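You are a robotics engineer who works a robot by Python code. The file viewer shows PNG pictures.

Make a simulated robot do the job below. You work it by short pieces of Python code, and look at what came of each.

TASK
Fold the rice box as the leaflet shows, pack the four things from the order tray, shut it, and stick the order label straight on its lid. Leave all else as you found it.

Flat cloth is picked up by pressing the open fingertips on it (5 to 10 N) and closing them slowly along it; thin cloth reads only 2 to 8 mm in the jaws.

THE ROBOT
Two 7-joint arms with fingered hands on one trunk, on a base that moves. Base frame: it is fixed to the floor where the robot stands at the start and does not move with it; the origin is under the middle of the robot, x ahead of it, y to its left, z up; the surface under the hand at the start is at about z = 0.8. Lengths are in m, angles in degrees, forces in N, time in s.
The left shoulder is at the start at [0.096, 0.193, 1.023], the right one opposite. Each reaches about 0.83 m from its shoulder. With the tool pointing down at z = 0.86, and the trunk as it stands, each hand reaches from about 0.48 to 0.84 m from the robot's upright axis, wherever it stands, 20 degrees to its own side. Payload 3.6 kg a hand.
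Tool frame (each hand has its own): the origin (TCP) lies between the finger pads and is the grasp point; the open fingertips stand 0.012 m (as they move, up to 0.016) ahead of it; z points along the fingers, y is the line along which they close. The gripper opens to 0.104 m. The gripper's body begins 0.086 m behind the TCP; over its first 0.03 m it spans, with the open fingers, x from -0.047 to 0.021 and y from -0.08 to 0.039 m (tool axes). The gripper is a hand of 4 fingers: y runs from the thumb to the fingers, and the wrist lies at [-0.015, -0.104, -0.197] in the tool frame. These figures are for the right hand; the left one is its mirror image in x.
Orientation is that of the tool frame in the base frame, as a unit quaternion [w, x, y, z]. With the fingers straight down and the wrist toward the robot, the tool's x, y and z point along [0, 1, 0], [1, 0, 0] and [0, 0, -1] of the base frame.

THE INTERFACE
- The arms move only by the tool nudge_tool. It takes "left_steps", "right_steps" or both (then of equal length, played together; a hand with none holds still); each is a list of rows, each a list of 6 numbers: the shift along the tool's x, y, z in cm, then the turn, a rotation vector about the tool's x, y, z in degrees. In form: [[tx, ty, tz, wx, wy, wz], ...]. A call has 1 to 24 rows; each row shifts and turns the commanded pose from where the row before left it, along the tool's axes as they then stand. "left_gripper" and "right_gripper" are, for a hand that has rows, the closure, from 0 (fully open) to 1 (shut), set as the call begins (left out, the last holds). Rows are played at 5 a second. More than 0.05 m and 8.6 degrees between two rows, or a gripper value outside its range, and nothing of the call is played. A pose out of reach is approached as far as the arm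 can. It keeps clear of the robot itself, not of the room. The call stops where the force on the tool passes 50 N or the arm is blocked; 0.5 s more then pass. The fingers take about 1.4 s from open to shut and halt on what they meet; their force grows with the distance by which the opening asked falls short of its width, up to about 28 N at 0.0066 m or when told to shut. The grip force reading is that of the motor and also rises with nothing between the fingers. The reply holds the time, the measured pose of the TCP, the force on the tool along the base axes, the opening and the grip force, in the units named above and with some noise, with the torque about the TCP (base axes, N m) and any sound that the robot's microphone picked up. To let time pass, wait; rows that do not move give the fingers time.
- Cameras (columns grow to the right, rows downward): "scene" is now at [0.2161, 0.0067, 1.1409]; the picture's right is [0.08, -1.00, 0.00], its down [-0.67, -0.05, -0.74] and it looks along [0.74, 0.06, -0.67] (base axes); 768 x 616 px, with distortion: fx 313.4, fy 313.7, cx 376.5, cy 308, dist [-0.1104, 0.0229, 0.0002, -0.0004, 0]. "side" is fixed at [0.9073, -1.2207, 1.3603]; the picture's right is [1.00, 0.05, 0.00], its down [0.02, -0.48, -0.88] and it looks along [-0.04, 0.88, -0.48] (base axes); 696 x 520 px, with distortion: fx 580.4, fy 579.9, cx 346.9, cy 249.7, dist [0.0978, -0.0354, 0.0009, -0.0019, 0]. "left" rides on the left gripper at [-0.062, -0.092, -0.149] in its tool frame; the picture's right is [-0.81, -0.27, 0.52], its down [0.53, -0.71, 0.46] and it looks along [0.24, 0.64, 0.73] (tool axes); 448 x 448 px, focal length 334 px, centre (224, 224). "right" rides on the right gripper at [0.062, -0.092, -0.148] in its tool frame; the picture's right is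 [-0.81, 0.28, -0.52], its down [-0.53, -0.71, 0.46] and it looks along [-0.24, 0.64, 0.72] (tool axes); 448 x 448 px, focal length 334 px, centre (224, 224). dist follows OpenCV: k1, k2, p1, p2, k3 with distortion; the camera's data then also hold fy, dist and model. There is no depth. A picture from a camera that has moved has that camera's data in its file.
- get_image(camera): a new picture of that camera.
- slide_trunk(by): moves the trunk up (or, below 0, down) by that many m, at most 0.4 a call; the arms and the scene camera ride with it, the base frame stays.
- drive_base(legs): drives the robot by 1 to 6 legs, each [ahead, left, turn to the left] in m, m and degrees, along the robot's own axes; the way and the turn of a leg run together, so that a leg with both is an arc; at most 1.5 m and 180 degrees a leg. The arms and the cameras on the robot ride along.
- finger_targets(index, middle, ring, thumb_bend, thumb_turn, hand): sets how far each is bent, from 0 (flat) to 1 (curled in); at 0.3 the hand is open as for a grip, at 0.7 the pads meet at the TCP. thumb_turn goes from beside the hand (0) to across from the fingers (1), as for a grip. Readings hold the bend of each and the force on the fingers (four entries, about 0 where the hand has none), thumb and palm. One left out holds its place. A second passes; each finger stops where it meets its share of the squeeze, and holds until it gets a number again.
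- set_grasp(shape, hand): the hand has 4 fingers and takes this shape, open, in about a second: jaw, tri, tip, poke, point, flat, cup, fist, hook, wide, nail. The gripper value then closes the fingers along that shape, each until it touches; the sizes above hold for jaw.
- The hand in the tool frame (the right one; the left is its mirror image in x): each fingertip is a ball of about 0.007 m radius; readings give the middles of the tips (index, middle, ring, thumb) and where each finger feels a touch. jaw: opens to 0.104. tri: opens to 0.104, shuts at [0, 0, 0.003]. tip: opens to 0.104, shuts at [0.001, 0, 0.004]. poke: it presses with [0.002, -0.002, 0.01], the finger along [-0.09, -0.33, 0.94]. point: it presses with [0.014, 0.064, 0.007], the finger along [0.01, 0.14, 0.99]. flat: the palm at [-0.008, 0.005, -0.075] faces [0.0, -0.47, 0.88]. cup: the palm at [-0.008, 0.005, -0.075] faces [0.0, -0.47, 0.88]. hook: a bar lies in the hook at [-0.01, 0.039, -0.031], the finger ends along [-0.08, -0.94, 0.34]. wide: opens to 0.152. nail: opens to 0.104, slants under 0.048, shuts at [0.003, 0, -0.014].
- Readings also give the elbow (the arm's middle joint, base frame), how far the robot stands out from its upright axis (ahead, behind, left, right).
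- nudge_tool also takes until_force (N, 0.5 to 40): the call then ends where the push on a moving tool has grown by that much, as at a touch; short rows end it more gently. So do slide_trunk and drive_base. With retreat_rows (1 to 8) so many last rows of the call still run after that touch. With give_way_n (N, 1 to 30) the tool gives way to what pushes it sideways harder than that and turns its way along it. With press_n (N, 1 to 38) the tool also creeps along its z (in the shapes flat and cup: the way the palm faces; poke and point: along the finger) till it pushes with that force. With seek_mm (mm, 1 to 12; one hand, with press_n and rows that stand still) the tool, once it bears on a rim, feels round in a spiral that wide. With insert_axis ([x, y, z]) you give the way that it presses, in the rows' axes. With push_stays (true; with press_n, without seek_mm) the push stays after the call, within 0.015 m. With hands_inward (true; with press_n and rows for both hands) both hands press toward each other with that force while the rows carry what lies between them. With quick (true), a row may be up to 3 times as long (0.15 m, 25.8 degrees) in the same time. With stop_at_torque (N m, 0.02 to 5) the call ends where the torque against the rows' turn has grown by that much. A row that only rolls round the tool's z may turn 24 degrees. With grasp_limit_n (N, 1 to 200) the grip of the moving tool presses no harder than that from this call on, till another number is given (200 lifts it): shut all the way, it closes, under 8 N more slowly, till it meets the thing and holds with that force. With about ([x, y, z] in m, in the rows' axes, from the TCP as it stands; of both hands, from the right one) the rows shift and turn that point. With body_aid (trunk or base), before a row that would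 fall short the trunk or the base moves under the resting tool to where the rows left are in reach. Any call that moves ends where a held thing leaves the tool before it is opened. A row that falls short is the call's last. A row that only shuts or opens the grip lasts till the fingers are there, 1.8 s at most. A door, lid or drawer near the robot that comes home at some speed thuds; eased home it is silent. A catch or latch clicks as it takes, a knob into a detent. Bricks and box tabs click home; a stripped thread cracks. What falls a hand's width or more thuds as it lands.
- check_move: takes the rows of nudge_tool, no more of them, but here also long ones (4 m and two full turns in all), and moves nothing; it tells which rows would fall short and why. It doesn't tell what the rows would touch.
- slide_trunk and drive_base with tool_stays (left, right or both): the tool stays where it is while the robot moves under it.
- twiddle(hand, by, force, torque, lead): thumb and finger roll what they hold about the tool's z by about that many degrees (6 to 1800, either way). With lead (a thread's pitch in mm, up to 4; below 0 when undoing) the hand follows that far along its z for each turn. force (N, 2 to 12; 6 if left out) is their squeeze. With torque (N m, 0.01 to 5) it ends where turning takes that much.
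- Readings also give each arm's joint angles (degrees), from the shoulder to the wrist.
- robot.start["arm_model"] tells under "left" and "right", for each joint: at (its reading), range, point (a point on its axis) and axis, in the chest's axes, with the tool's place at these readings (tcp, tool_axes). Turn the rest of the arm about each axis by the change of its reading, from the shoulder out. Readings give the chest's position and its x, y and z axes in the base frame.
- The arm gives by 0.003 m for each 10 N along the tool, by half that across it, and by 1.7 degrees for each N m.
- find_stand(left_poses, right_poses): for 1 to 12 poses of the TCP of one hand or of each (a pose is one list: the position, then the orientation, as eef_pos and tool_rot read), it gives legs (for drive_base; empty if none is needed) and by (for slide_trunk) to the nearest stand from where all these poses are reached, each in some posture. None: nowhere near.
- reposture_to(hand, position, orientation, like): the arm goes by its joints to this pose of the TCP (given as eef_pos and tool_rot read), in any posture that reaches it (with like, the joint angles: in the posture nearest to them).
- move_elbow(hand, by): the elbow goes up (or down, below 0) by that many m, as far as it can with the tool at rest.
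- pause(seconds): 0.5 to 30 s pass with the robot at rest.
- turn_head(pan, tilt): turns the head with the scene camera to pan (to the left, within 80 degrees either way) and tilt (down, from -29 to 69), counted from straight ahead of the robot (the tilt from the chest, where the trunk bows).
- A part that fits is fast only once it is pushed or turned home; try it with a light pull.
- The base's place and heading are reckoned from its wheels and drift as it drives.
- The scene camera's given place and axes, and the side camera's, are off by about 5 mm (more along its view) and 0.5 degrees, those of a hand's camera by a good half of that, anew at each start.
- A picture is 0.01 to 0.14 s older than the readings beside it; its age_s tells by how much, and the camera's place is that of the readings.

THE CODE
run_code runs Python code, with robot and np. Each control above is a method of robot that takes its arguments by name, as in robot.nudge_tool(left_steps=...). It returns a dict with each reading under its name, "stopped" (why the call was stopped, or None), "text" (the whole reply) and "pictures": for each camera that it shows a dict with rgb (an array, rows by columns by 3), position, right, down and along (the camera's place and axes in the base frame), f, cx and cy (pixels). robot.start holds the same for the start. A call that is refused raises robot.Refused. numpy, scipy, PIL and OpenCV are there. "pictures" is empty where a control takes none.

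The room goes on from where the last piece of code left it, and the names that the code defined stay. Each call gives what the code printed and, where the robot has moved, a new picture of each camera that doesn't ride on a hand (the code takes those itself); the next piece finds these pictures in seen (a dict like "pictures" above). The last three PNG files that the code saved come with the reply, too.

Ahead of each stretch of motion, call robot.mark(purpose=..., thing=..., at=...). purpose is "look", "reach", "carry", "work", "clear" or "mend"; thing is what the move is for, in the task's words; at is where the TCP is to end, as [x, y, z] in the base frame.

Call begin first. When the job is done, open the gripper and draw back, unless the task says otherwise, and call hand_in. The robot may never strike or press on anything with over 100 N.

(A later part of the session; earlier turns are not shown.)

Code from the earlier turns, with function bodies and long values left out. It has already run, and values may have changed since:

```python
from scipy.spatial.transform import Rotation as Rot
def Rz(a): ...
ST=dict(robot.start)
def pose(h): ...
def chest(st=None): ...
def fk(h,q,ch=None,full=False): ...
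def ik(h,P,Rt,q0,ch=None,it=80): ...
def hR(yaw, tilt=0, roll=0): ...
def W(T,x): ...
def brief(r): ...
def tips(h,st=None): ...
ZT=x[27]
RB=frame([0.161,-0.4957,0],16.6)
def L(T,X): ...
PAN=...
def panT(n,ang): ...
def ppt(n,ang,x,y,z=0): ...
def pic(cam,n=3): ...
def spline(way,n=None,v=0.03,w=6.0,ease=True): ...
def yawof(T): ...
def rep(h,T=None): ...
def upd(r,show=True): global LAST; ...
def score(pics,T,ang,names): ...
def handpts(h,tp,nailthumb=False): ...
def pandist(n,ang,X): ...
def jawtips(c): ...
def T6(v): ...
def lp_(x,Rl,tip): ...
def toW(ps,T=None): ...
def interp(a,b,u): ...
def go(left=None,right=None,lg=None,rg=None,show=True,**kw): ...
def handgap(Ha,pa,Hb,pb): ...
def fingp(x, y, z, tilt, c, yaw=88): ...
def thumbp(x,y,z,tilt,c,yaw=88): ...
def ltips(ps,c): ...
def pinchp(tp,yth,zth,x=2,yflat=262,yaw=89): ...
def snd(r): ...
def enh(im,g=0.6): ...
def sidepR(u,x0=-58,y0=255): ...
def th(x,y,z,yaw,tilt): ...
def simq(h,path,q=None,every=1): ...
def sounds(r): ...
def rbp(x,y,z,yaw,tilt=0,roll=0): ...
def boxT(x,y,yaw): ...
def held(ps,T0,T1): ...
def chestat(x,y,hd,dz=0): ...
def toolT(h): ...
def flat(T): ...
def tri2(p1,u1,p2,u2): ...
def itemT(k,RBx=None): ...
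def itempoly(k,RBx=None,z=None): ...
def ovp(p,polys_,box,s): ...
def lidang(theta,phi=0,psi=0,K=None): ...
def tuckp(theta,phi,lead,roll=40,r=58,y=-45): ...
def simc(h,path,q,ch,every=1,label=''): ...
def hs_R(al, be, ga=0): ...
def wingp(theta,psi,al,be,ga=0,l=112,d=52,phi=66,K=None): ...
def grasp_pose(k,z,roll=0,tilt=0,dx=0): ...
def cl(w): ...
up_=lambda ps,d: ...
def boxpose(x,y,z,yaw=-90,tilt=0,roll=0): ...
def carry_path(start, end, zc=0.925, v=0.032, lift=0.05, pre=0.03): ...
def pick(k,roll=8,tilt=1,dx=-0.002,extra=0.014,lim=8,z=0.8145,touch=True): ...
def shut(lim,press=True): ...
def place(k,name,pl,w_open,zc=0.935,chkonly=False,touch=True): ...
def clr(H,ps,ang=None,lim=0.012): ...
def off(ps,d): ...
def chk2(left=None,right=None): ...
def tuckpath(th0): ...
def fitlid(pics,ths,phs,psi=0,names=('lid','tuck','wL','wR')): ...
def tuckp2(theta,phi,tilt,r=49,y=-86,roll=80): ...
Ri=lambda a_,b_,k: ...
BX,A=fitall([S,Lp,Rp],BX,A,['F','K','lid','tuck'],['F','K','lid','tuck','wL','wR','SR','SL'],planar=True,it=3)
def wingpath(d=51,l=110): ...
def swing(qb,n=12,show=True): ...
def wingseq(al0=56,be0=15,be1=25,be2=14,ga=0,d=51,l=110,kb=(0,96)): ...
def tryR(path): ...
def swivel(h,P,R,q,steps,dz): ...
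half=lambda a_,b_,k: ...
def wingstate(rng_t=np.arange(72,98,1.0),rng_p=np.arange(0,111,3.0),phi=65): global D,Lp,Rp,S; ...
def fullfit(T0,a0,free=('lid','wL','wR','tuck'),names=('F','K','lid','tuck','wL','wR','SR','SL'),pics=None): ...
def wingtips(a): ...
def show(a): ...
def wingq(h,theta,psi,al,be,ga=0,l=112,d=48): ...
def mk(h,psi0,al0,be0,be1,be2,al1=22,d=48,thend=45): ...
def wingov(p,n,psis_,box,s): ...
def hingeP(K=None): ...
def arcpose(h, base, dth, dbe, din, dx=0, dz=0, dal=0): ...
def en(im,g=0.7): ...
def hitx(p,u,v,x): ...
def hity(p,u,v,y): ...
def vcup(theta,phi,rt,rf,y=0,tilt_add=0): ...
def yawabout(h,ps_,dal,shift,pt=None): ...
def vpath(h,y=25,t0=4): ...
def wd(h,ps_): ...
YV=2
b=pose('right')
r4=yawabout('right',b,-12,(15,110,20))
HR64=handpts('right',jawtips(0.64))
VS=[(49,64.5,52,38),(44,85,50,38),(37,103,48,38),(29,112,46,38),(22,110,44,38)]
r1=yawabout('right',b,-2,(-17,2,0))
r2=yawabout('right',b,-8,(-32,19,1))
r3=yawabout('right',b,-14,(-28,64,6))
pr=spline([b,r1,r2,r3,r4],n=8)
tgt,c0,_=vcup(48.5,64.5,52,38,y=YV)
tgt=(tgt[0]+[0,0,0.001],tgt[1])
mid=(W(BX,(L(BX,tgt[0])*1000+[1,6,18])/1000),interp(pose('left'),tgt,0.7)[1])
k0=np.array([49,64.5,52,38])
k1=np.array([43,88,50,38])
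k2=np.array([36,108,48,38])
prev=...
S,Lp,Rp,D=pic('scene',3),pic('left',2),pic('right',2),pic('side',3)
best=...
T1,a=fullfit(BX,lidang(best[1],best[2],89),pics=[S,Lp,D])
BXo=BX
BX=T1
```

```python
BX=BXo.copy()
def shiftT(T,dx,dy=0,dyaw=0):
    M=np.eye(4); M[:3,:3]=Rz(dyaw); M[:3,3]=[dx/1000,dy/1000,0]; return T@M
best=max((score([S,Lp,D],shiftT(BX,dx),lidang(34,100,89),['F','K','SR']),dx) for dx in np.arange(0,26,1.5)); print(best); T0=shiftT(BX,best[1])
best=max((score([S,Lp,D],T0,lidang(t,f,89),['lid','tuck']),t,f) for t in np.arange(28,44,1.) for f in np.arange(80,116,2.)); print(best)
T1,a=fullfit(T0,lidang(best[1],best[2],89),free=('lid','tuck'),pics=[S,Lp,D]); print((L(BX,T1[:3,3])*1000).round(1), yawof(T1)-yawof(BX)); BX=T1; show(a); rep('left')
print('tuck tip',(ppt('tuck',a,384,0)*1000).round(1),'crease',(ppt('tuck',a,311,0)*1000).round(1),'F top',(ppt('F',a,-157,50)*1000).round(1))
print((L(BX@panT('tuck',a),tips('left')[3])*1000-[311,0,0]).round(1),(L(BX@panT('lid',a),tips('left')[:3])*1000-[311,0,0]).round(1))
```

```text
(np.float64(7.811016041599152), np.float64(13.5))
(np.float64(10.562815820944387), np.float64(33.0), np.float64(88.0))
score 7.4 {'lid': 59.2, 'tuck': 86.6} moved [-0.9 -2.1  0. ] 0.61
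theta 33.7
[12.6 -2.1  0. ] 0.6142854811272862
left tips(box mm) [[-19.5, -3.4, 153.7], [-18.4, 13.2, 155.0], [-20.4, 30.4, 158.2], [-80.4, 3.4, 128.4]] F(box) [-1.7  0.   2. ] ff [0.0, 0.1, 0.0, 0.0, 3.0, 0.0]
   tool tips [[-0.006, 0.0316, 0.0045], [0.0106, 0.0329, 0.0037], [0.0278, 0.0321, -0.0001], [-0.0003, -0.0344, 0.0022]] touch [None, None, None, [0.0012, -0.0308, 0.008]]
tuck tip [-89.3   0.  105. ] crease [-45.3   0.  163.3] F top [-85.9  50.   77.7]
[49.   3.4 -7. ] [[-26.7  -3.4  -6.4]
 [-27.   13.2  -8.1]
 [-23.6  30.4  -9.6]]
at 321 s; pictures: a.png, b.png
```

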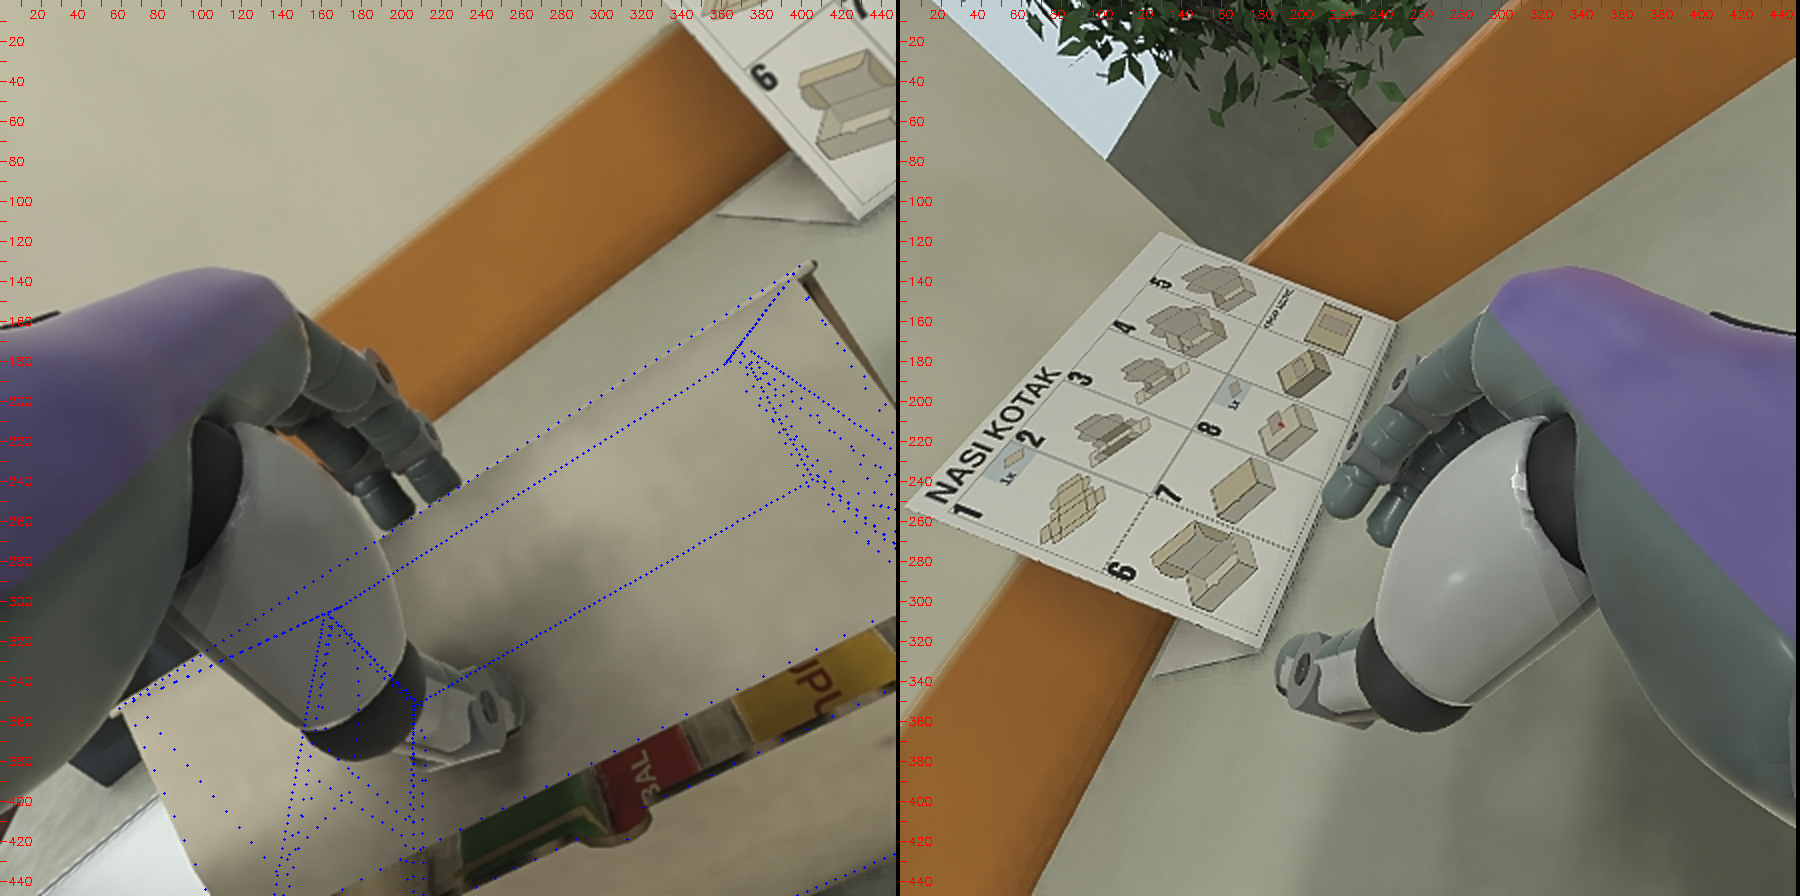

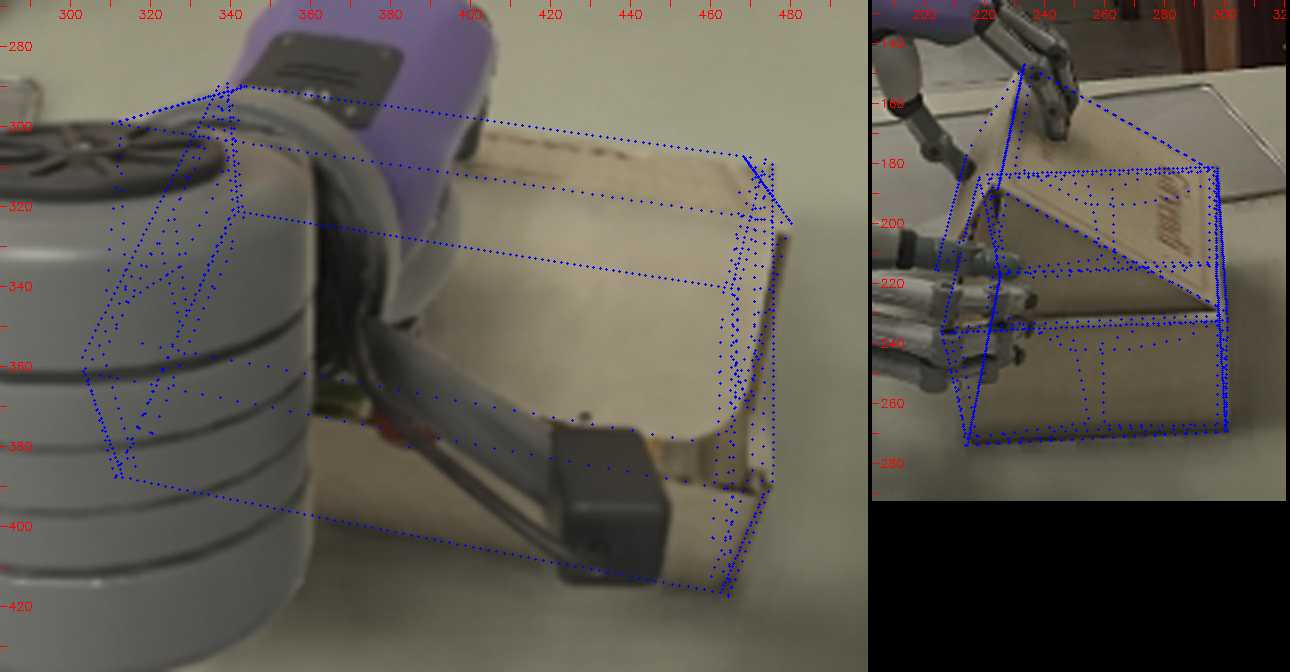

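```python
A['tuck']=87
def brace(x,y,z,yaw,tilt,roll=0,c=0.64):
    return toW(lp_(np.array([x,y,z])/1000,hR(yaw,tilt,roll),jawtips(c)[0]))
q0=np.array(ST['right_joint angles'],float)
HLnow=handpts('left',np.array(ST['left_fingertips']))
for yaw,tilt,roll in [(88,20,0),(88,35,0),(70,30,0),(60,20,0),(45,10,0),(70,30,-15),(70,30,15)]:
    w=brace(100,-10,60,yaw,tilt,roll)
    out=[]
    for like in ([70,35,-50,60,30,-50,20],[40,20,-20,60,0,-40,20],[40,20,-30,70,120,50,-120],[100,40,-80,60,60,-60,0]):
        q,e,a_=ik('right',*w,like); out.append((q.round().astype(int).tolist(),round(e*1000+a_)))
    print(yaw,tilt,roll,wd('right',w),clr(HR64,w,a,0.02),handgap(HR64,w,HLnow,pose('left')));  [print('    ',o) for o in out]
```

```text
88 20 0 547 {'idxD-K': 6, 'thP-K': 6, 'idxM-K': 6, 'idxD-lid': 6} (np.str_('palm'), np.str_('idxM'), 101)
     ([90, 23, -45, 61, 98, -69, -62], 0)
     ([87, 20, -37, 61, 91, -73, -62], 0)
     ([105, 30, -80, 61, 129, -53, -70], 0)
     ([93, 25, -53, 61, 105, -64, -63], 0)
88 35 0 556 {'thenar-K': 2, 'thenar-lid': 2, 'idxD-K': 5, 'thP-K': 5} (np.str_('idxP'), np.str_('idxD'), 110)
     ([82, 21, -35, 57, 108, -68, -76], 0)
     ([81, 19, -31, 57, 103, -70, -76], 0)
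     ([90, 28, -58, 57, 129, -59, -82], 0)
     ([84, 23, -41, 57, 113, -66, -77], 0)
70 30 0 489 {'thenar-lid': -13, 'thP-K': -11, 'thD-K': -10, 'thP-lid': -9} (np.str_('palm'), np.str_('idxD'), 92)
     ([78, 33, -46, 83, 93, -43, -45], 0)
     ([72, 27, -34, 83, 85, -51, -45], 0)
     ([99, 41, -82, 83, 126, -24, -57], 0)
     ([83, 36, -56, 83, 100, -37, -46], 0)
60 20 0 461 {'thenar-lid': -12, 'thP-lid': -11, 'thD-K': -7, 'cam-lid': -5} (np.str_('palm'), np.str_('idxM'), 80)
     ([81, 34, -50, 92, 68, -47, -13], 0)
     ([72, 25, -33, 92, 61, -59, -19], 0)
     ([133, 34, -129, 92, 128, -1, -28], 0)
     ([92, 39, -67, 92, 74, -37, -7], 0)
45 10 0 443 {'thP-lid': -10, 'thenar-lid': -7, 'thD-K': 6, 'cam-lid': 7} (np.str_('cam'), np.str_('idxP'), 39)
     ([84, 29, -51, 97, 47, -63, 15], 0)
     ([74, 19, -33, 97, 39, -74, 3], 0)
     ([57, -7, -28, 104, 164, 79, -172], 74)
     ([97, 35, -71, 97, 52, -53, 25], 0)
70 30 -15 446 {'thenar-lid': -16, 'palm-lid': -11, 'palm-wR': -10, 'thD-K': -9} (np.str_('palm'), np.str_('idxD'), 72)
     ([82, 41, -61, 96, 66, -25, -19], 0)
     ([70, 33, -42, 96, 64, -37, -29], 0)
     ([122, 41, -118, 96, 135, 9, -59], 0)
     ([91, 44, -75, 96, 63, -18, -9], 0)
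70 30 15 539 {'thenar-K': -9, 'thenar-lid': -9, 'thP-K': -7, 'thP-lid': -6} (np.str_('palm'), np.str_('idxD'), 114)
     ([80, 24, -36, 65, 102, -62, -54], 0)
     ([78, 20, -29, 65, 95, -66, -53], 0)
     ([93, 33, -67, 65, 130, -48, -62], 0)
     ([83, 27, -44, 65, 109, -58, -55], 0)
at 321 s; pictures: none, as the robot has not moved
```

```python
hov=brace(118,-45,105,92,20)
qh,e,a_=ik('right',*hov,[80,22,-38,65,100,-68,-60]); print(qh.round(),e,a_)
for f in np.linspace(0,1,11):
    q=q0+(qh-q0)*f; P,R,pts,_=fk('right',q,chest(),True)
    X=HR64[1]@R.T+P
    print(round(f,1),'tcp',(L(BX,P)*1000).round(),'RB',L(RB,P).round(2),'wrist',(L(BX,pts[5])*1000).round(),'elbow',(L(BX,pts[3])*1000).round(),'minz',round(((X[:,2]-HR64[2]).min()-ZT)*1000),clr(HR64,(P,R),a,0.04),handgap(HR64,(P,R),HLnow,pose('left'))[2])
print(L(RB,BX[:3,3]),yawof(BX))
```

```text
[ 96.  22. -40.  51.  99. -80. -68.] 1.1443916996305594e-16 2.445406799682984e-14
0.0 tcp [ -34. -217.  150.] RB [ 0.53 -0.05  0.95] wrist [-246. -148.  169.] elbow [-380. -353.   15.] minz 116 {} 43
0.1 tcp [  16. -164.  184.] RB [ 0.59 -0.01  0.99] wrist [-204. -136.  155.] elbow [-347. -349.   20.] minz 107 {'thP-lid': 23, 'thP-wR': 23, 'thenar-lid': 25, 'thD-lid': 27} 21
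0.2 tcp [  52. -107.  208.] RB [0.63 0.04 1.01] wrist [-161. -129.  145.] elbow [-314. -345.   29.] minz 97 {'wrist-tuck': 12, 'palm-tuck': 13, 'palm-lid': 14, 'palm-wR': 16} 30
0.3 tcp [ 79. -51. 218.] RB [0.67 0.09 1.02] wrist [-117. -126.  140.] elbow [-283. -341.   41.] minz 92 {'wrist-tuck': -25, 'wrist-lid': -22, 'wrist-wR': -18, 'palm-lid': -10} 22
0.4 tcp [ 99.  -3. 213.] RB [0.69 0.14 1.02] wrist [ -72. -128.  140.] elbow [-253. -338.   56.] minz 92 {'wrist-lid': -41, 'wrist-wR': -41, 'wrist-tuck': -34, 'wrist-TR': 11} 22
0.5 tcp [114.  31. 195.] RB [0.71 0.17 1.  ] wrist [ -28. -135.  145.] elbow [-225. -334.   75.] minz 98 {'wrist-lid': -33, 'wrist-wR': -33, 'cam-tuck': -15, 'cam-lid': -12} 34
0.6 tcp [127.  47. 168.] RB [0.73 0.18 0.97] wrist [  15. -147.  156.] elbow [-200. -331.   97.] minz 109 {'cam-lid': -22, 'wrist-lid': -6, 'wrist-wR': -6, 'cam-tuck': -2} 37
0.7 tcp [136.  43. 140.] RB [0.74 0.18 0.94] wrist [  54. -163.  173.] elbow [-177. -329.  122.] minz 109 {'cam-lid': -11, 'cam-wR': -1, 'cam-tuck': 24, 'wrist-lid': 29} 64
0.8 tcp [140.  20. 115.] RB [0.74 0.15 0.92] wrist [  90. -183.  194.] elbow [-157. -327.  149.] minz 88 {'cam-lid': 17, 'cam-wR': 17} 104
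0.9 tcp [137. -19. 100.] RB [0.73 0.12 0.9 ] wrist [ 121. -208.  220.] elbow [-140. -325.  178.] minz 77 {'thP-K': 39, 'thP-lid': 40} 116
1.0 tcp [125. -70. 100.] RB [0.71 0.07 0.9 ] wrist [ 146. -235.  249.] elbow [-127. -324.  208.] minz 80 {'thD-K': 33, 'thD-lid': 33, 'idxD-lid': 34, 'idxD-K': 35} 120
[0.596 0.157 0.804] 7.433351292261393
at 321 s; pictures: none, as the robot has not moved
```

```python
def jclear(qa,qb,H,ang,verbose=False,Hother=None,n=11):
    worst=999; ww=None
    for f in np.linspace(0,1,n):
        q=qa+(qb-qa)*f; P,R,pts,_=fk('right',q,chest(),True)
        X=H[1]@R.T+P; c=clr(H,(P,R),ang,0.08); k=min(c.items(),key=lambda kv:kv[1]) if c else ('-',80)
        fa=np.linspace(pts[3],pts[5],8); Xb=L(BX,fa); dfa=min(pandist(n_,ang,Xb).min() for n_ in PAN)*1000-68
        g=handgap(H,(P,R),HLnow,pose('left'))[2]
        m=min(k[1],dfa,g)
        if m<worst: worst=m; ww=(round(f,1),k,round(dfa),g)
        if verbose: print(round(f,1),'tcp',(L(BX,P)*1000).round(),'RBx max',L(RB,X)[:,0].max().round(2),'wrist',(L(BX,pts[5])*1000).round(),'elbow',(L(BX,pts[3])*1000).round(),'minz',round(((X[:,2]-H[2]).min()-ZT)*1000),k,round(dfa),g)
    return round(worst),ww
res=[]
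for (x,y,z) in [(60,-200,130),(80,-170,150),(40,-230,120),(90,-200,110),(60,-170,190),(20,-220,170)]:
  for yaw,tilt in [(80,20),(80,40),(60,30),(60,50),(95,35)]:
    w=brace(x,y,z,yaw,tilt)
    q,e,a_=ik('right',*w,[70,40,-35,90,90,-45,-50])
    if e*1000+a_>1: continue
    res.append((jclear(q0,q,HR64,a,n=7),(x,y,z,yaw,tilt),q.round().astype(int).tolist()))
for r_ in sorted(res,key=lambda t:-t[0][0])[:14]: print(r_)
```

```text
((43, (np.float64(0.0), ('thP-wR', 60), 106, 43)), (60, -200, 130, 60, 50), [42, 41, 2, 100, 113, -51, -63])
((43, (np.float64(0.0), ('thP-wR', 60), 106, 43)), (40, -230, 120, 60, 50), [35, 41, 9, 100, 115, -55, -67])
((43, (np.float64(0.3), ('thenar-lid', 48), 43, 76)), (90, -200, 110, 60, 50), [48, 37, -1, 90, 112, -54, -68])
((43, (np.float64(0.0), ('thP-wR', 60), 106, 43)), (60, -170, 190, 60, 50), [48, 47, -4, 107, 108, -44, -49])
((43, (np.float64(0.0), ('thP-wR', 60), 106, 43)), (20, -220, 170, 60, 30), [46, 68, -7, 113, 108, -47, -36])
((43, (np.float64(0.0), ('thP-wR', 60), 106, 43)), (20, -220, 170, 60, 50), [33, 47, 11, 110, 115, -50, -57])
((42, (np.float64(0.2), ('thP-wR', 50), 69, 42)), (80, -170, 150, 60, 50), [49, 41, -5, 99, 109, -47, -58])
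((42, (np.float64(0.7), ('thD-lid', 42), 134, 137)), (40, -230, 120, 60, 30), [46, 62, -9, 106, 107, -49, -45])
((42, (np.float64(0.2), ('thenar-lid', 44), 63, 42)), (20, -220, 170, 80, 40), [57, 50, -5, 92, 120, -75, -62])
((38, (np.float64(0.7), ('thP-lid', 38), 108, 106)), (60, -200, 130, 60, 30), [56, 59, -17, 104, 102, -49, -39])
((36, (np.float64(0.2), ('thP-lid', 44), 66, 36)), (90, -200, 110, 60, 30), [60, 53, -20, 95, 101, -52, -45])
((36, (np.float64(0.2), ('thP-lid', 57), 73, 36)), (60, -170, 190, 60, 30), [68, 58, -22, 108, 96, -52, -26])
((33, (np.float64(0.2), ('thP-lid', 50), 70, 33)), (80, -170, 150, 60, 30), [66, 54, -24, 102, 96, -50, -33])
((32, (np.float64(0.7), ('thD-lid', 32), 128, 146)), (40, -230, 120, 80, 40), [58, 47, -7, 81, 119, -78, -71])
at 321 s; pictures: none, as the robot has not moved
```

```python
v1=brace(55,-205,135,62,48); qv,e,a_=ik('right',*v1,[42,41,2,100,113,-51,-63]); print(qv.round(),jclear(q0,qv,HR64,a))
ways=[brace(108,-110,130,80,34),brace(114,-25,98,91,24),brace(106,8,65,92,22)]
pr=spline([v1]+ways,n=10)
simc('right',pr,qv,chest(),3)
print([min(clr(HR64,w,a,0.05).values(),default=50) for w in pr],[handgap(HR64,w,HLnow,pose('left'))[2] for w in pr])
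def quat(R):
    x,y,z,w=Rot.from_matrix(R).as_quat(); return [w,x,y,z]
robot.mark(purpose='reach',thing='rice box back wall',at=ways[-1][0].tolist())
r=upd(robot.reposture_to(hand='right',position=v1[0].tolist(),orientation=quat(v1[1]),like=qv.tolist()),False); brief(r)
chk2(right=ways)
```

```text
[ 43.  38.   6.  99. 107. -59. -59.] (43, (np.float64(0.0), ('thP-wR', 60), 106, 43))
 0 [ 50.  38.   2.  95. 106. -62. -59.] err 0 wrist [ -12. -412.  182.]
 3 [ 72.  32. -15.  77. 100. -73. -61.] err 0 wrist [  74. -351.  215.]
 6 [ 88.  21. -29.  59.  94. -79. -66.] err 0 wrist [ 129. -247.  231.]
 9 [ 90.  14. -35.  51.  92. -77. -70.] err 0 wrist [ 134. -187.  203.]
[50, 50, 50, 46, 32, 24, 25, 26, 18, 12] [188, 178, 168, 155, 139, 124, 115, 114, 109, 103]
t=324.4 stopped: None | 
  left [ 0.637 -0.178  0.948] F [-1.7, -0.1, 2.3] open 0.0513 ff [0.0, 0.0, 0.0, 0.0, 2.5, 0.0] q [106, 36, -84, 140, 18, -96, 84]
  right [ 0.767 -0.392  0.923] F [-0.1, 0.6, -0.2] open 0.0379 ff [0.1, 0.1, 0.0, 0.0, 0.0, 0.0] q [43, 50, -5, 100, 122, -46, -67]
every row is in reach
right fingertips at the last pose, as now bent (base frame): [[0.79, -0.152, 0.868], [0.807, -0.149, 0.868], [0.823, -0.148, 0.871], [0.804, -0.199, 0.849]]
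at 324 s; pictures: scene, side
```

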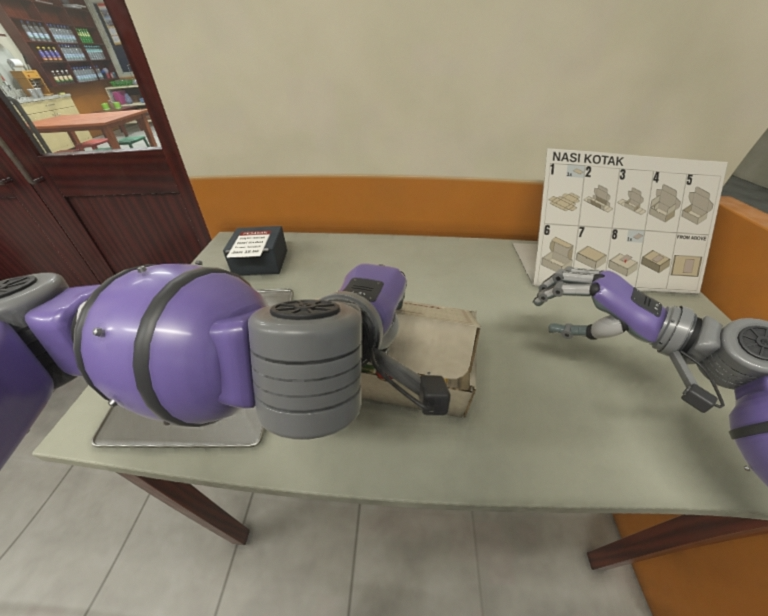

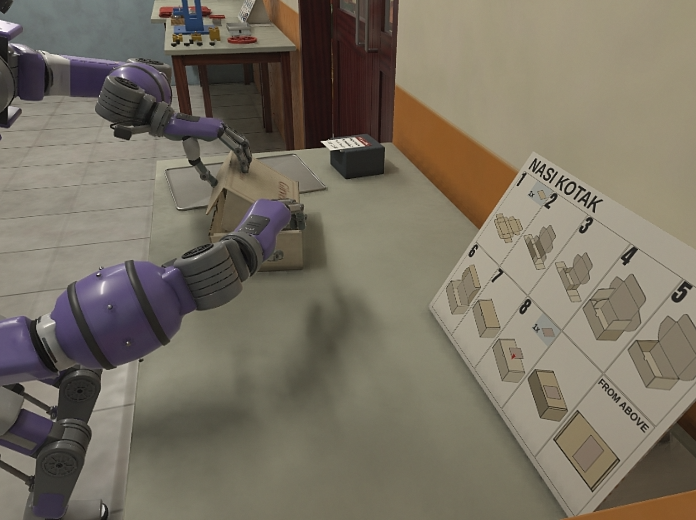

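```python
r=go(right=spline([pose('right')]+ways[:2]+[brace(102,8,65,92,22)],n=10))
robot.mark(purpose='work',thing='rice box back wall',at=brace(93,8,65,92,22)[0].tolist())
r=go(right=[brace(x,8,65,92,22) for x in (98,95,92.5,90.5)],until_force=1.5)
rep('right'); rep('left')
S,Lp,Rp,D=pic('scene',3),pic('left',2),pic('right',2),pic('side',3)
T1,a=fullfit(BX,a,free=('lid','tuck'),pics=[S,Lp,Rp,D]); print((L(BX,T1[:3,3])*1000).round(1), yawof(T1)-yawof(BX)); BXo=BX; BX=T1; show(a)
```

```text
t=326.9 stopped: None | right joints allow a turn about the tool's z of: [190.0, -20.0]
  left [ 0.638 -0.178  0.949] F [-0.8, 0.1, 2.0] open 0.0515 ff [0.1, 0.0, 0.0, 0.0, 2.0, 0.0] q [107, 36, -83, 140, 18, -96, 84]
  right [ 0.795 -0.174  0.863] F [-0.1, -0.5, -0.7] open 0.0379 ff [0.0, 0.0, 0.1, 0.1, 0.1, 0.0] q [92, 18, -45, 54, 100, -72, -68]
t=328.2 stopped: None | right joints allow a turn about the tool's z of: [200.0, -20.0]
  left [ 0.637 -0.178  0.948] F [-1.3, -1.1, 2.7] open 0.0515 ff [0.3, 0.0, 0.1, 0.0, 2.2, 0.0] q [107, 36, -83, 140, 18, -96, 84]
  right [ 0.788 -0.179  0.862] F [-0.2, 0.4, -0.6] open 0.0379 ff [0.1, 0.0, 0.0, 0.0, 0.0, 0.1] q [90, 20, -44, 58, 100, -71, -66]
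right tips(box mm) [[92.3, 8.3, 64.2], [108.8, 8.6, 64.5], [124.4, 8.0, 67.5], [99.3, -40.5, 45.9]] F(box) [-0.1  0.4 -0.6] ff [0.1, 0.0, 0.0, 0.0, 0.0, 0.1]
   tool tips [[0.0056, 0.0264, 0.0039], [-0.0109, 0.0262, 0.0034], [-0.0265, 0.0263, 0.0002], [0.0003, -0.0259, 0.0025]] touch None
left tips(box mm) [[-18.7, -3.8, 154.3], [-18.4, 13.3, 154.7], [-20.4, 30.5, 157.9], [-78.5, 4.2, 127.6]] F(box) [-1.4 -0.9  2.7] ff [0.3, 0.0, 0.1, 0.0, 2.2, 0.0]
   tool tips [[-0.0065, 0.0328, 0.004], [0.0106, 0.0329, 0.0037], [0.0278, 0.0321, -0.0001], [0.0003, -0.0328, 0.0035]] touch [None, None, None, [0.0002, -0.0307, 0.009]]
score 6.0 {'lid': 59.5, 'tuck': 85.2} moved [ 2.3 -0.1  0. ] 0.22
theta 33.4
[ 2.3 -0.1  0. ] 0.21633102278855798
at 328 s; pictures: scene, side, a.png, b.png
```

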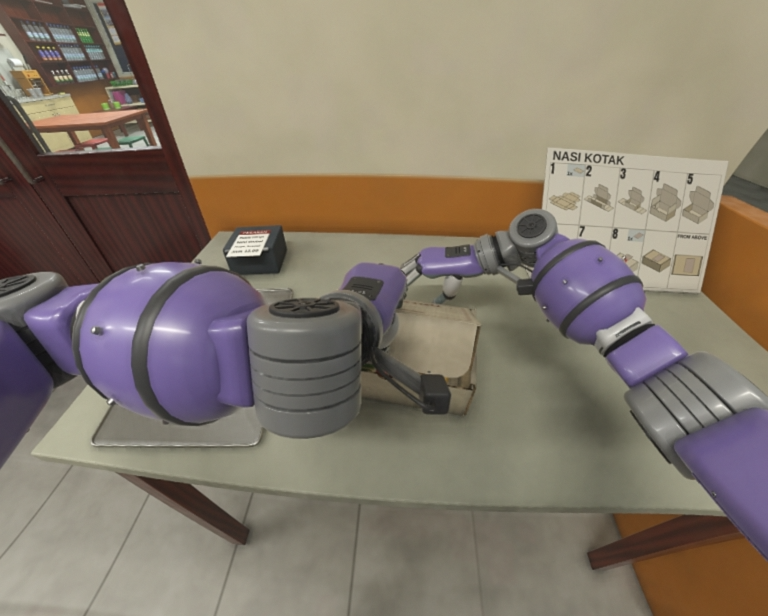

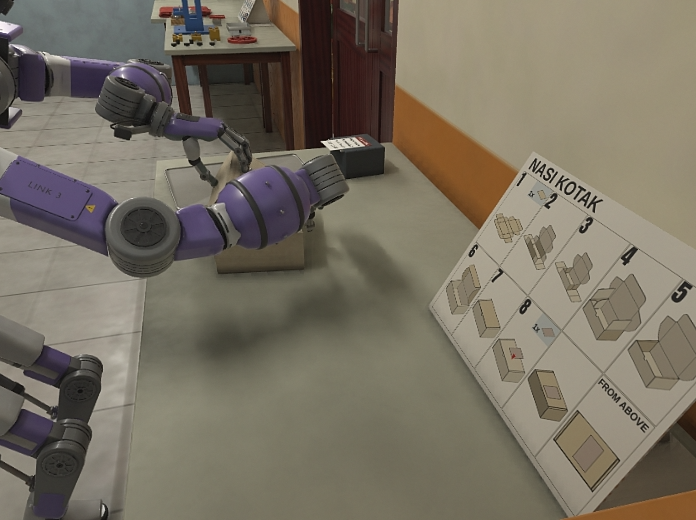

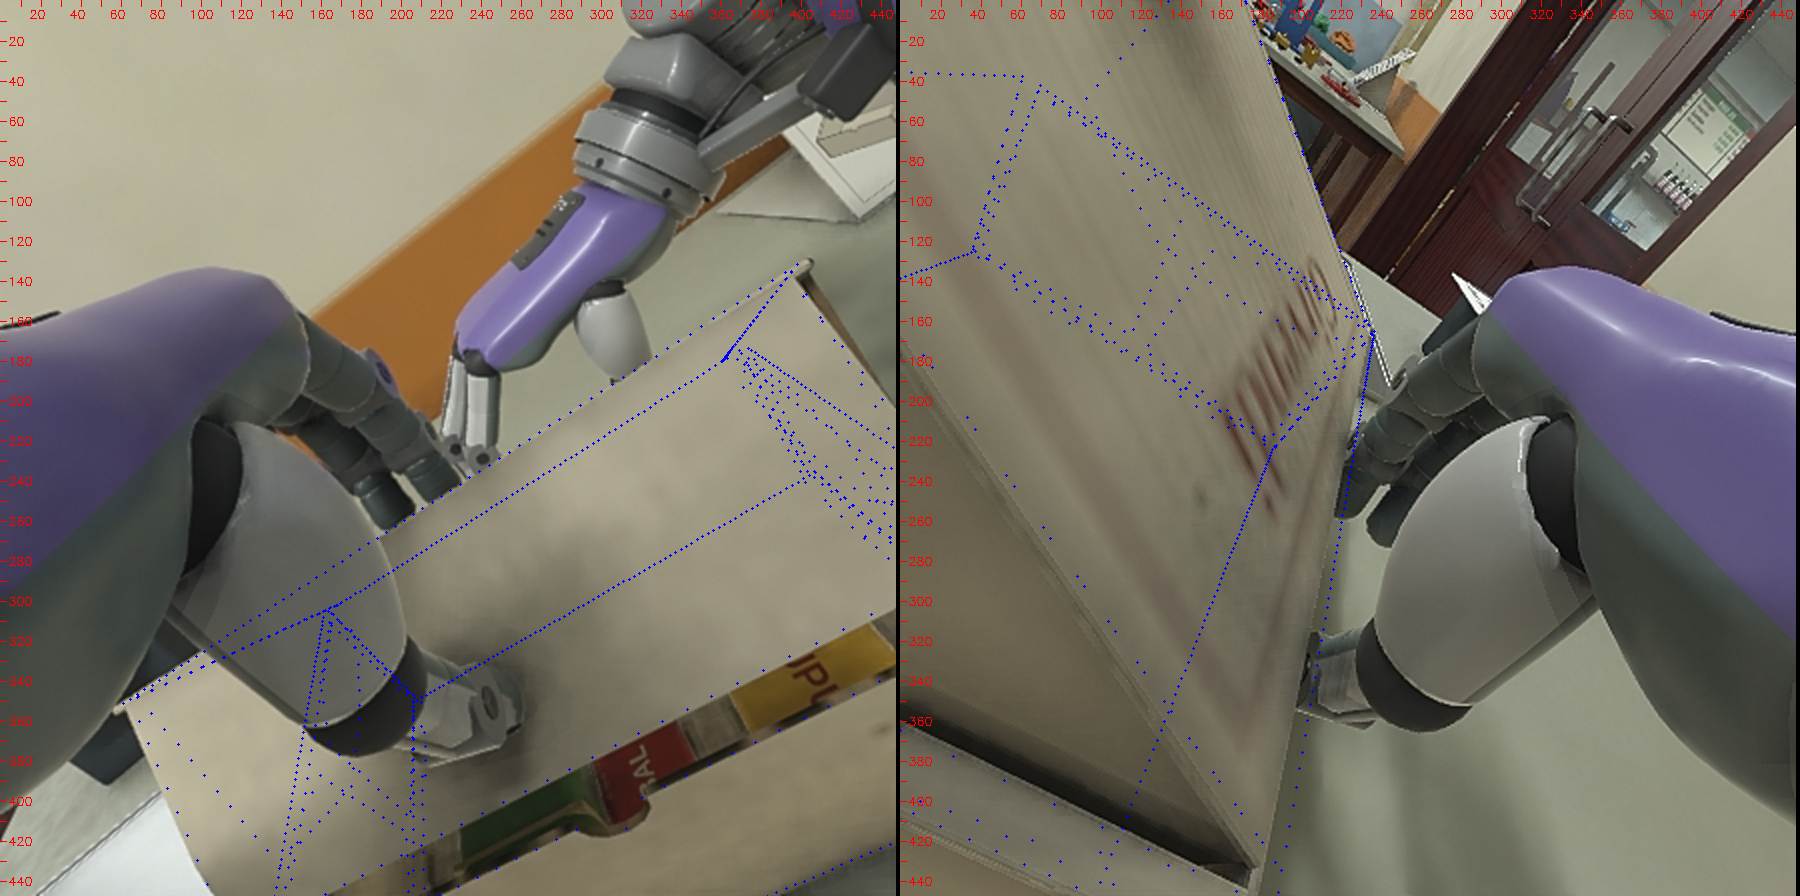

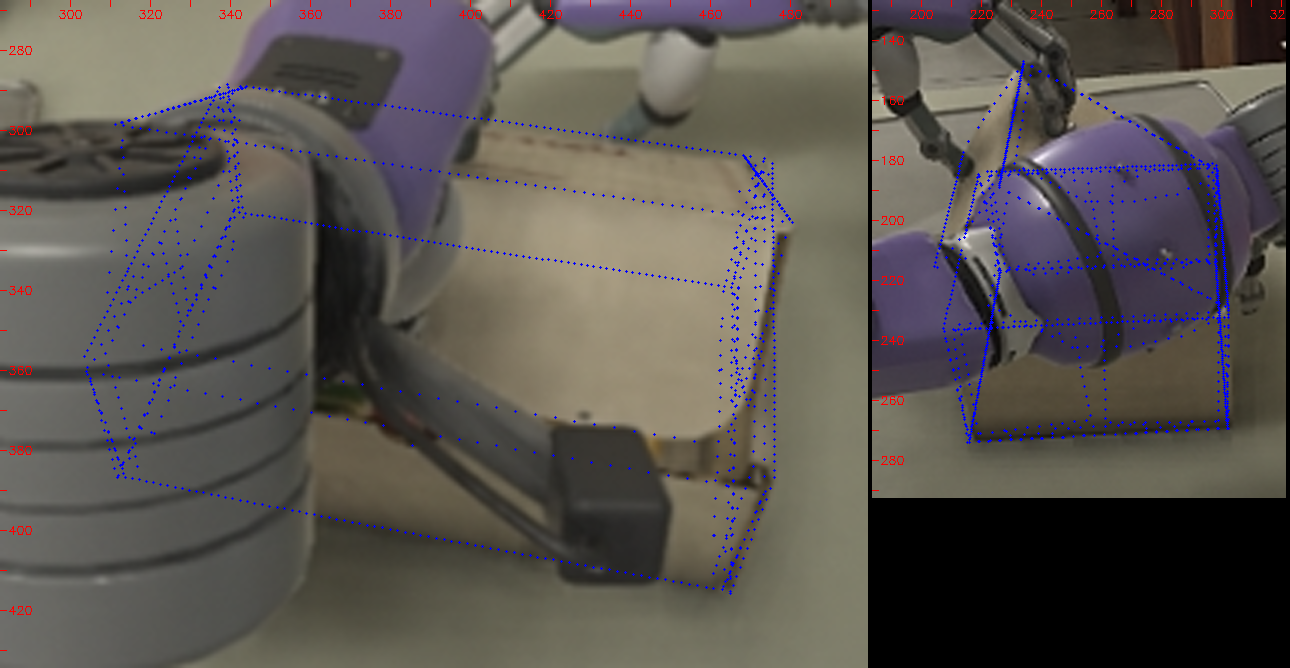

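```python
from scipy.optimize import brentq
tl=np.array(ST['left_fingertips']); TT=tl[3]; TF=tl[0]
X=L(BX@panT('tuck',a),tips('left')[3])*1000-[311,0,0]; Xf=L(BX@panT('lid',a),tips('left')[0])*1000-[311,0,0]; print(X,Xf)
NT,NF=-X[2],-Xf[2]
def vcup2(theta,phi,rt,y=4,nf=None):
    nf=NF if nf is None else nf
    C=hingeP()+0.154*np.array([-np.cos(np.radians(theta)),0,np.sin(np.radians(theta))]); C[1]=y/1000
    t=np.radians(theta); u=np.radians(theta-phi)
    Pt=C+rt/1000*np.array([-np.cos(u),0,np.sin(u)])+NT/1000*np.array([np.sin(u),0,np.cos(u)])
    Pf=lambda rf: C+rf*np.array([np.cos(t),0,-np.sin(t)])+nf/1000*np.array([np.sin(t),0,np.cos(t)])
    Dd=np.linalg.norm((TF-TT)[1:]); rf=brentq(lambda x:np.linalg.norm(Pf(x)-Pt)-Dd,0.012,0.1)
    dv=Pf(rf)-Pt; tilt=np.degrees(np.arctan2(dv[2],dv[0]))+np.degrees(np.arctan2((TF-TT)[2],(TF-TT)[1]))
    return toW(lp_(Pt,hR(0,tilt),TT)),rf*1000,tilt
th0=180-a['K']-a['lid']
for v in [(th0,a['tuck'],X[0]),(th0,95,X[0]),(th0-0.5,106,X[0]-1),(28,106,47),(21,104,44)]:
    w,rf,t=vcup2(*v); print(np.round(v,1),round(rf),round(t,1),(L(BX,w[0])*1000).round(1),wd('left',w),clr(HLnow,w,lidang(v[0],v[1],89),0.015))
print((L(BX,pose('left')[0])*1000).round(1))
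wl=[vcup2(th0-0.5*f,a['tuck']+(106-a['tuck'])*f,X[0]-f)[0] for f in (0.1,0.3,0.55,0.8,1)]
bR=pose('right'); bR2=(bR[0]+BX[:3,0]*-0.003,bR[1])
chk2(wl+[vcup2(21,104,44)[0]],[bR2]*6)
robot.mark(purpose='work',thing='rice box front flap',at=wl[-1][0].tolist())
r=go(wl,[bR2]*5); rep('left'); rep('right'); cL=wl[-1]
S,Lp,Rp,D=pic('scene',3),pic('left',2),pic('right',2),pic('side',3)
best=max((score([S,Lp,D],shiftT(BX,dx),lidang(t,f,89),['lid','tuck','F']),dx,t,f) for dx in (-2,0,2,4,6) for t in np.arange(26,37,1.5) for f in np.arange(88,112,3.)); print(best)
T1,a=fullfit(shiftT(BX,best[1]),lidang(best[2],best[3],89),free=('lid','tuck'),pics=[S,Lp,Rp,D]); print((L(BX,T1[:3,3])*1000).round(1), yawof(T1)-yawof(BX)); BXo=BX; BX=T1; show(a)
print('tuck tip',(ppt('tuck',a,384,0)*1000).round(1),'crease',(ppt('tuck',a,311,0)*1000).round(1))
```

```text
[49.229  4.657 -5.914] [-25.156  -3.596  -6.605]
[33.4 85.2 49.2] 25 24.3 [-52.3   3.7 144.3] 265 {'idxD-lid': -5, 'midD-lid': -3, 'thD-tuck': -3, 'ringD-lid': -2}
[33.4 95.  49.2] 32 25.9 [-46.3   3.7 139.6] 268 {'idxD-lid': -5, 'midD-lid': -3, 'thD-tuck': -3, 'ringD-lid': -2}
[ 32.9 106.   48.2] 44 23.9 [-37.5   3.7 133.6] 281 {'idxD-lid': -5, 'midD-lid': -3, 'thD-tuck': -3, 'ringD-lid': -2}
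[ 28 106  47] 45 26.9 [-41.    3.7 123.4] 275 {'idxD-lid': -5, 'midD-lid': -3, 'thD-tuck': -3, 'ringD-lid': -2}
[ 21 104  44] 47 30.1 [-45.5   3.7 109.6] 272 {'idxD-lid': -5, 'midD-lid': -3, 'thD-tuck': -3, 'ringD-lid': -1}
[-52.4   3.7 144.4]
every row is in reach
left fingertips at the last pose, as now bent (base frame): [[0.676, -0.178, 0.926], [0.673, -0.162, 0.926], [0.669, -0.145, 0.93], [0.618, -0.18, 0.894]]
right fingertips at the last pose, as now bent (base frame): [[0.775, -0.158, 0.867], [0.792, -0.155, 0.867], [0.808, -0.154, 0.871], [0.789, -0.204, 0.849]]
t=329.7 stopped: None | left joints allow a turn about the tool's z of: [260.0, -70.0] right joints allow a turn about the tool's z of: [200.0, -30.0]
  left [ 0.652 -0.176  0.937] F [-3.9, -0.7, 2.5] open 0.0527 ff [0.0, 0.0, 0.0, 0.0, 4.2, 0.1] q [105, 35, -84, 136, 18, -94, 84]
  right [ 0.786 -0.18   0.861] F [6.3, 1.8, 1.2] open 0.0369 ff [6.4, 0.1, 0.1, 0.0, 0.1, 0.0] q [90, 20, -44, 59, 100, -71, -66]
left tips(box mm) [[-5.7, -3.1, 142.6], [-5.7, 14.0, 142.8], [-8.0, 31.2, 145.9], [-68.1, 2.8, 115.5]] F(box) [-4.  -0.2  2.5] ff [0.0, 0.0, 0.0, 0.0, 4.2, 0.1]
   tool tips [[-0.0065, 0.0328, 0.004], [0.0106, 0.0329, 0.0037], [0.0278, 0.0321, -0.0001], [-0.0005, -0.0353, 0.0036]] touch [None, None, None, [-0.0005, -0.0305, 0.0065]]
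right tips(box mm) [[88.7, 7.7, 62.9], [105.2, 7.8, 63.2], [120.8, 7.1, 66.1], [95.2, -41.1, 44.4]] F(box) [6.5 0.9 1.2] ff [6.4, 0.1, 0.1, 0.0, 0.1, 0.0]
   tool tips [[0.0056, 0.0264, 0.0039], [-0.0109, 0.0262, 0.0034], [-0.0265, 0.0263, 0.0002], [0.0003, -0.0259, 0.0025]] touch [[0.0112, 0.0308, -0.0016], None, None, None]
(np.float64(10.170805188171423), 0, np.float64(33.5), np.float64(100.0))
score 5.7 {'lid': 59.5, 'tuck': 99.4} moved [-0.   0.8  0. ] 0.06
theta 33.4
[-0.   0.8  0. ] 0.060186032170371995
tuck tip [-75.3   0.   95.9] crease [-45.7   0.  162.7]
at 330 s; pictures: scene, side, a.png, b.png
```

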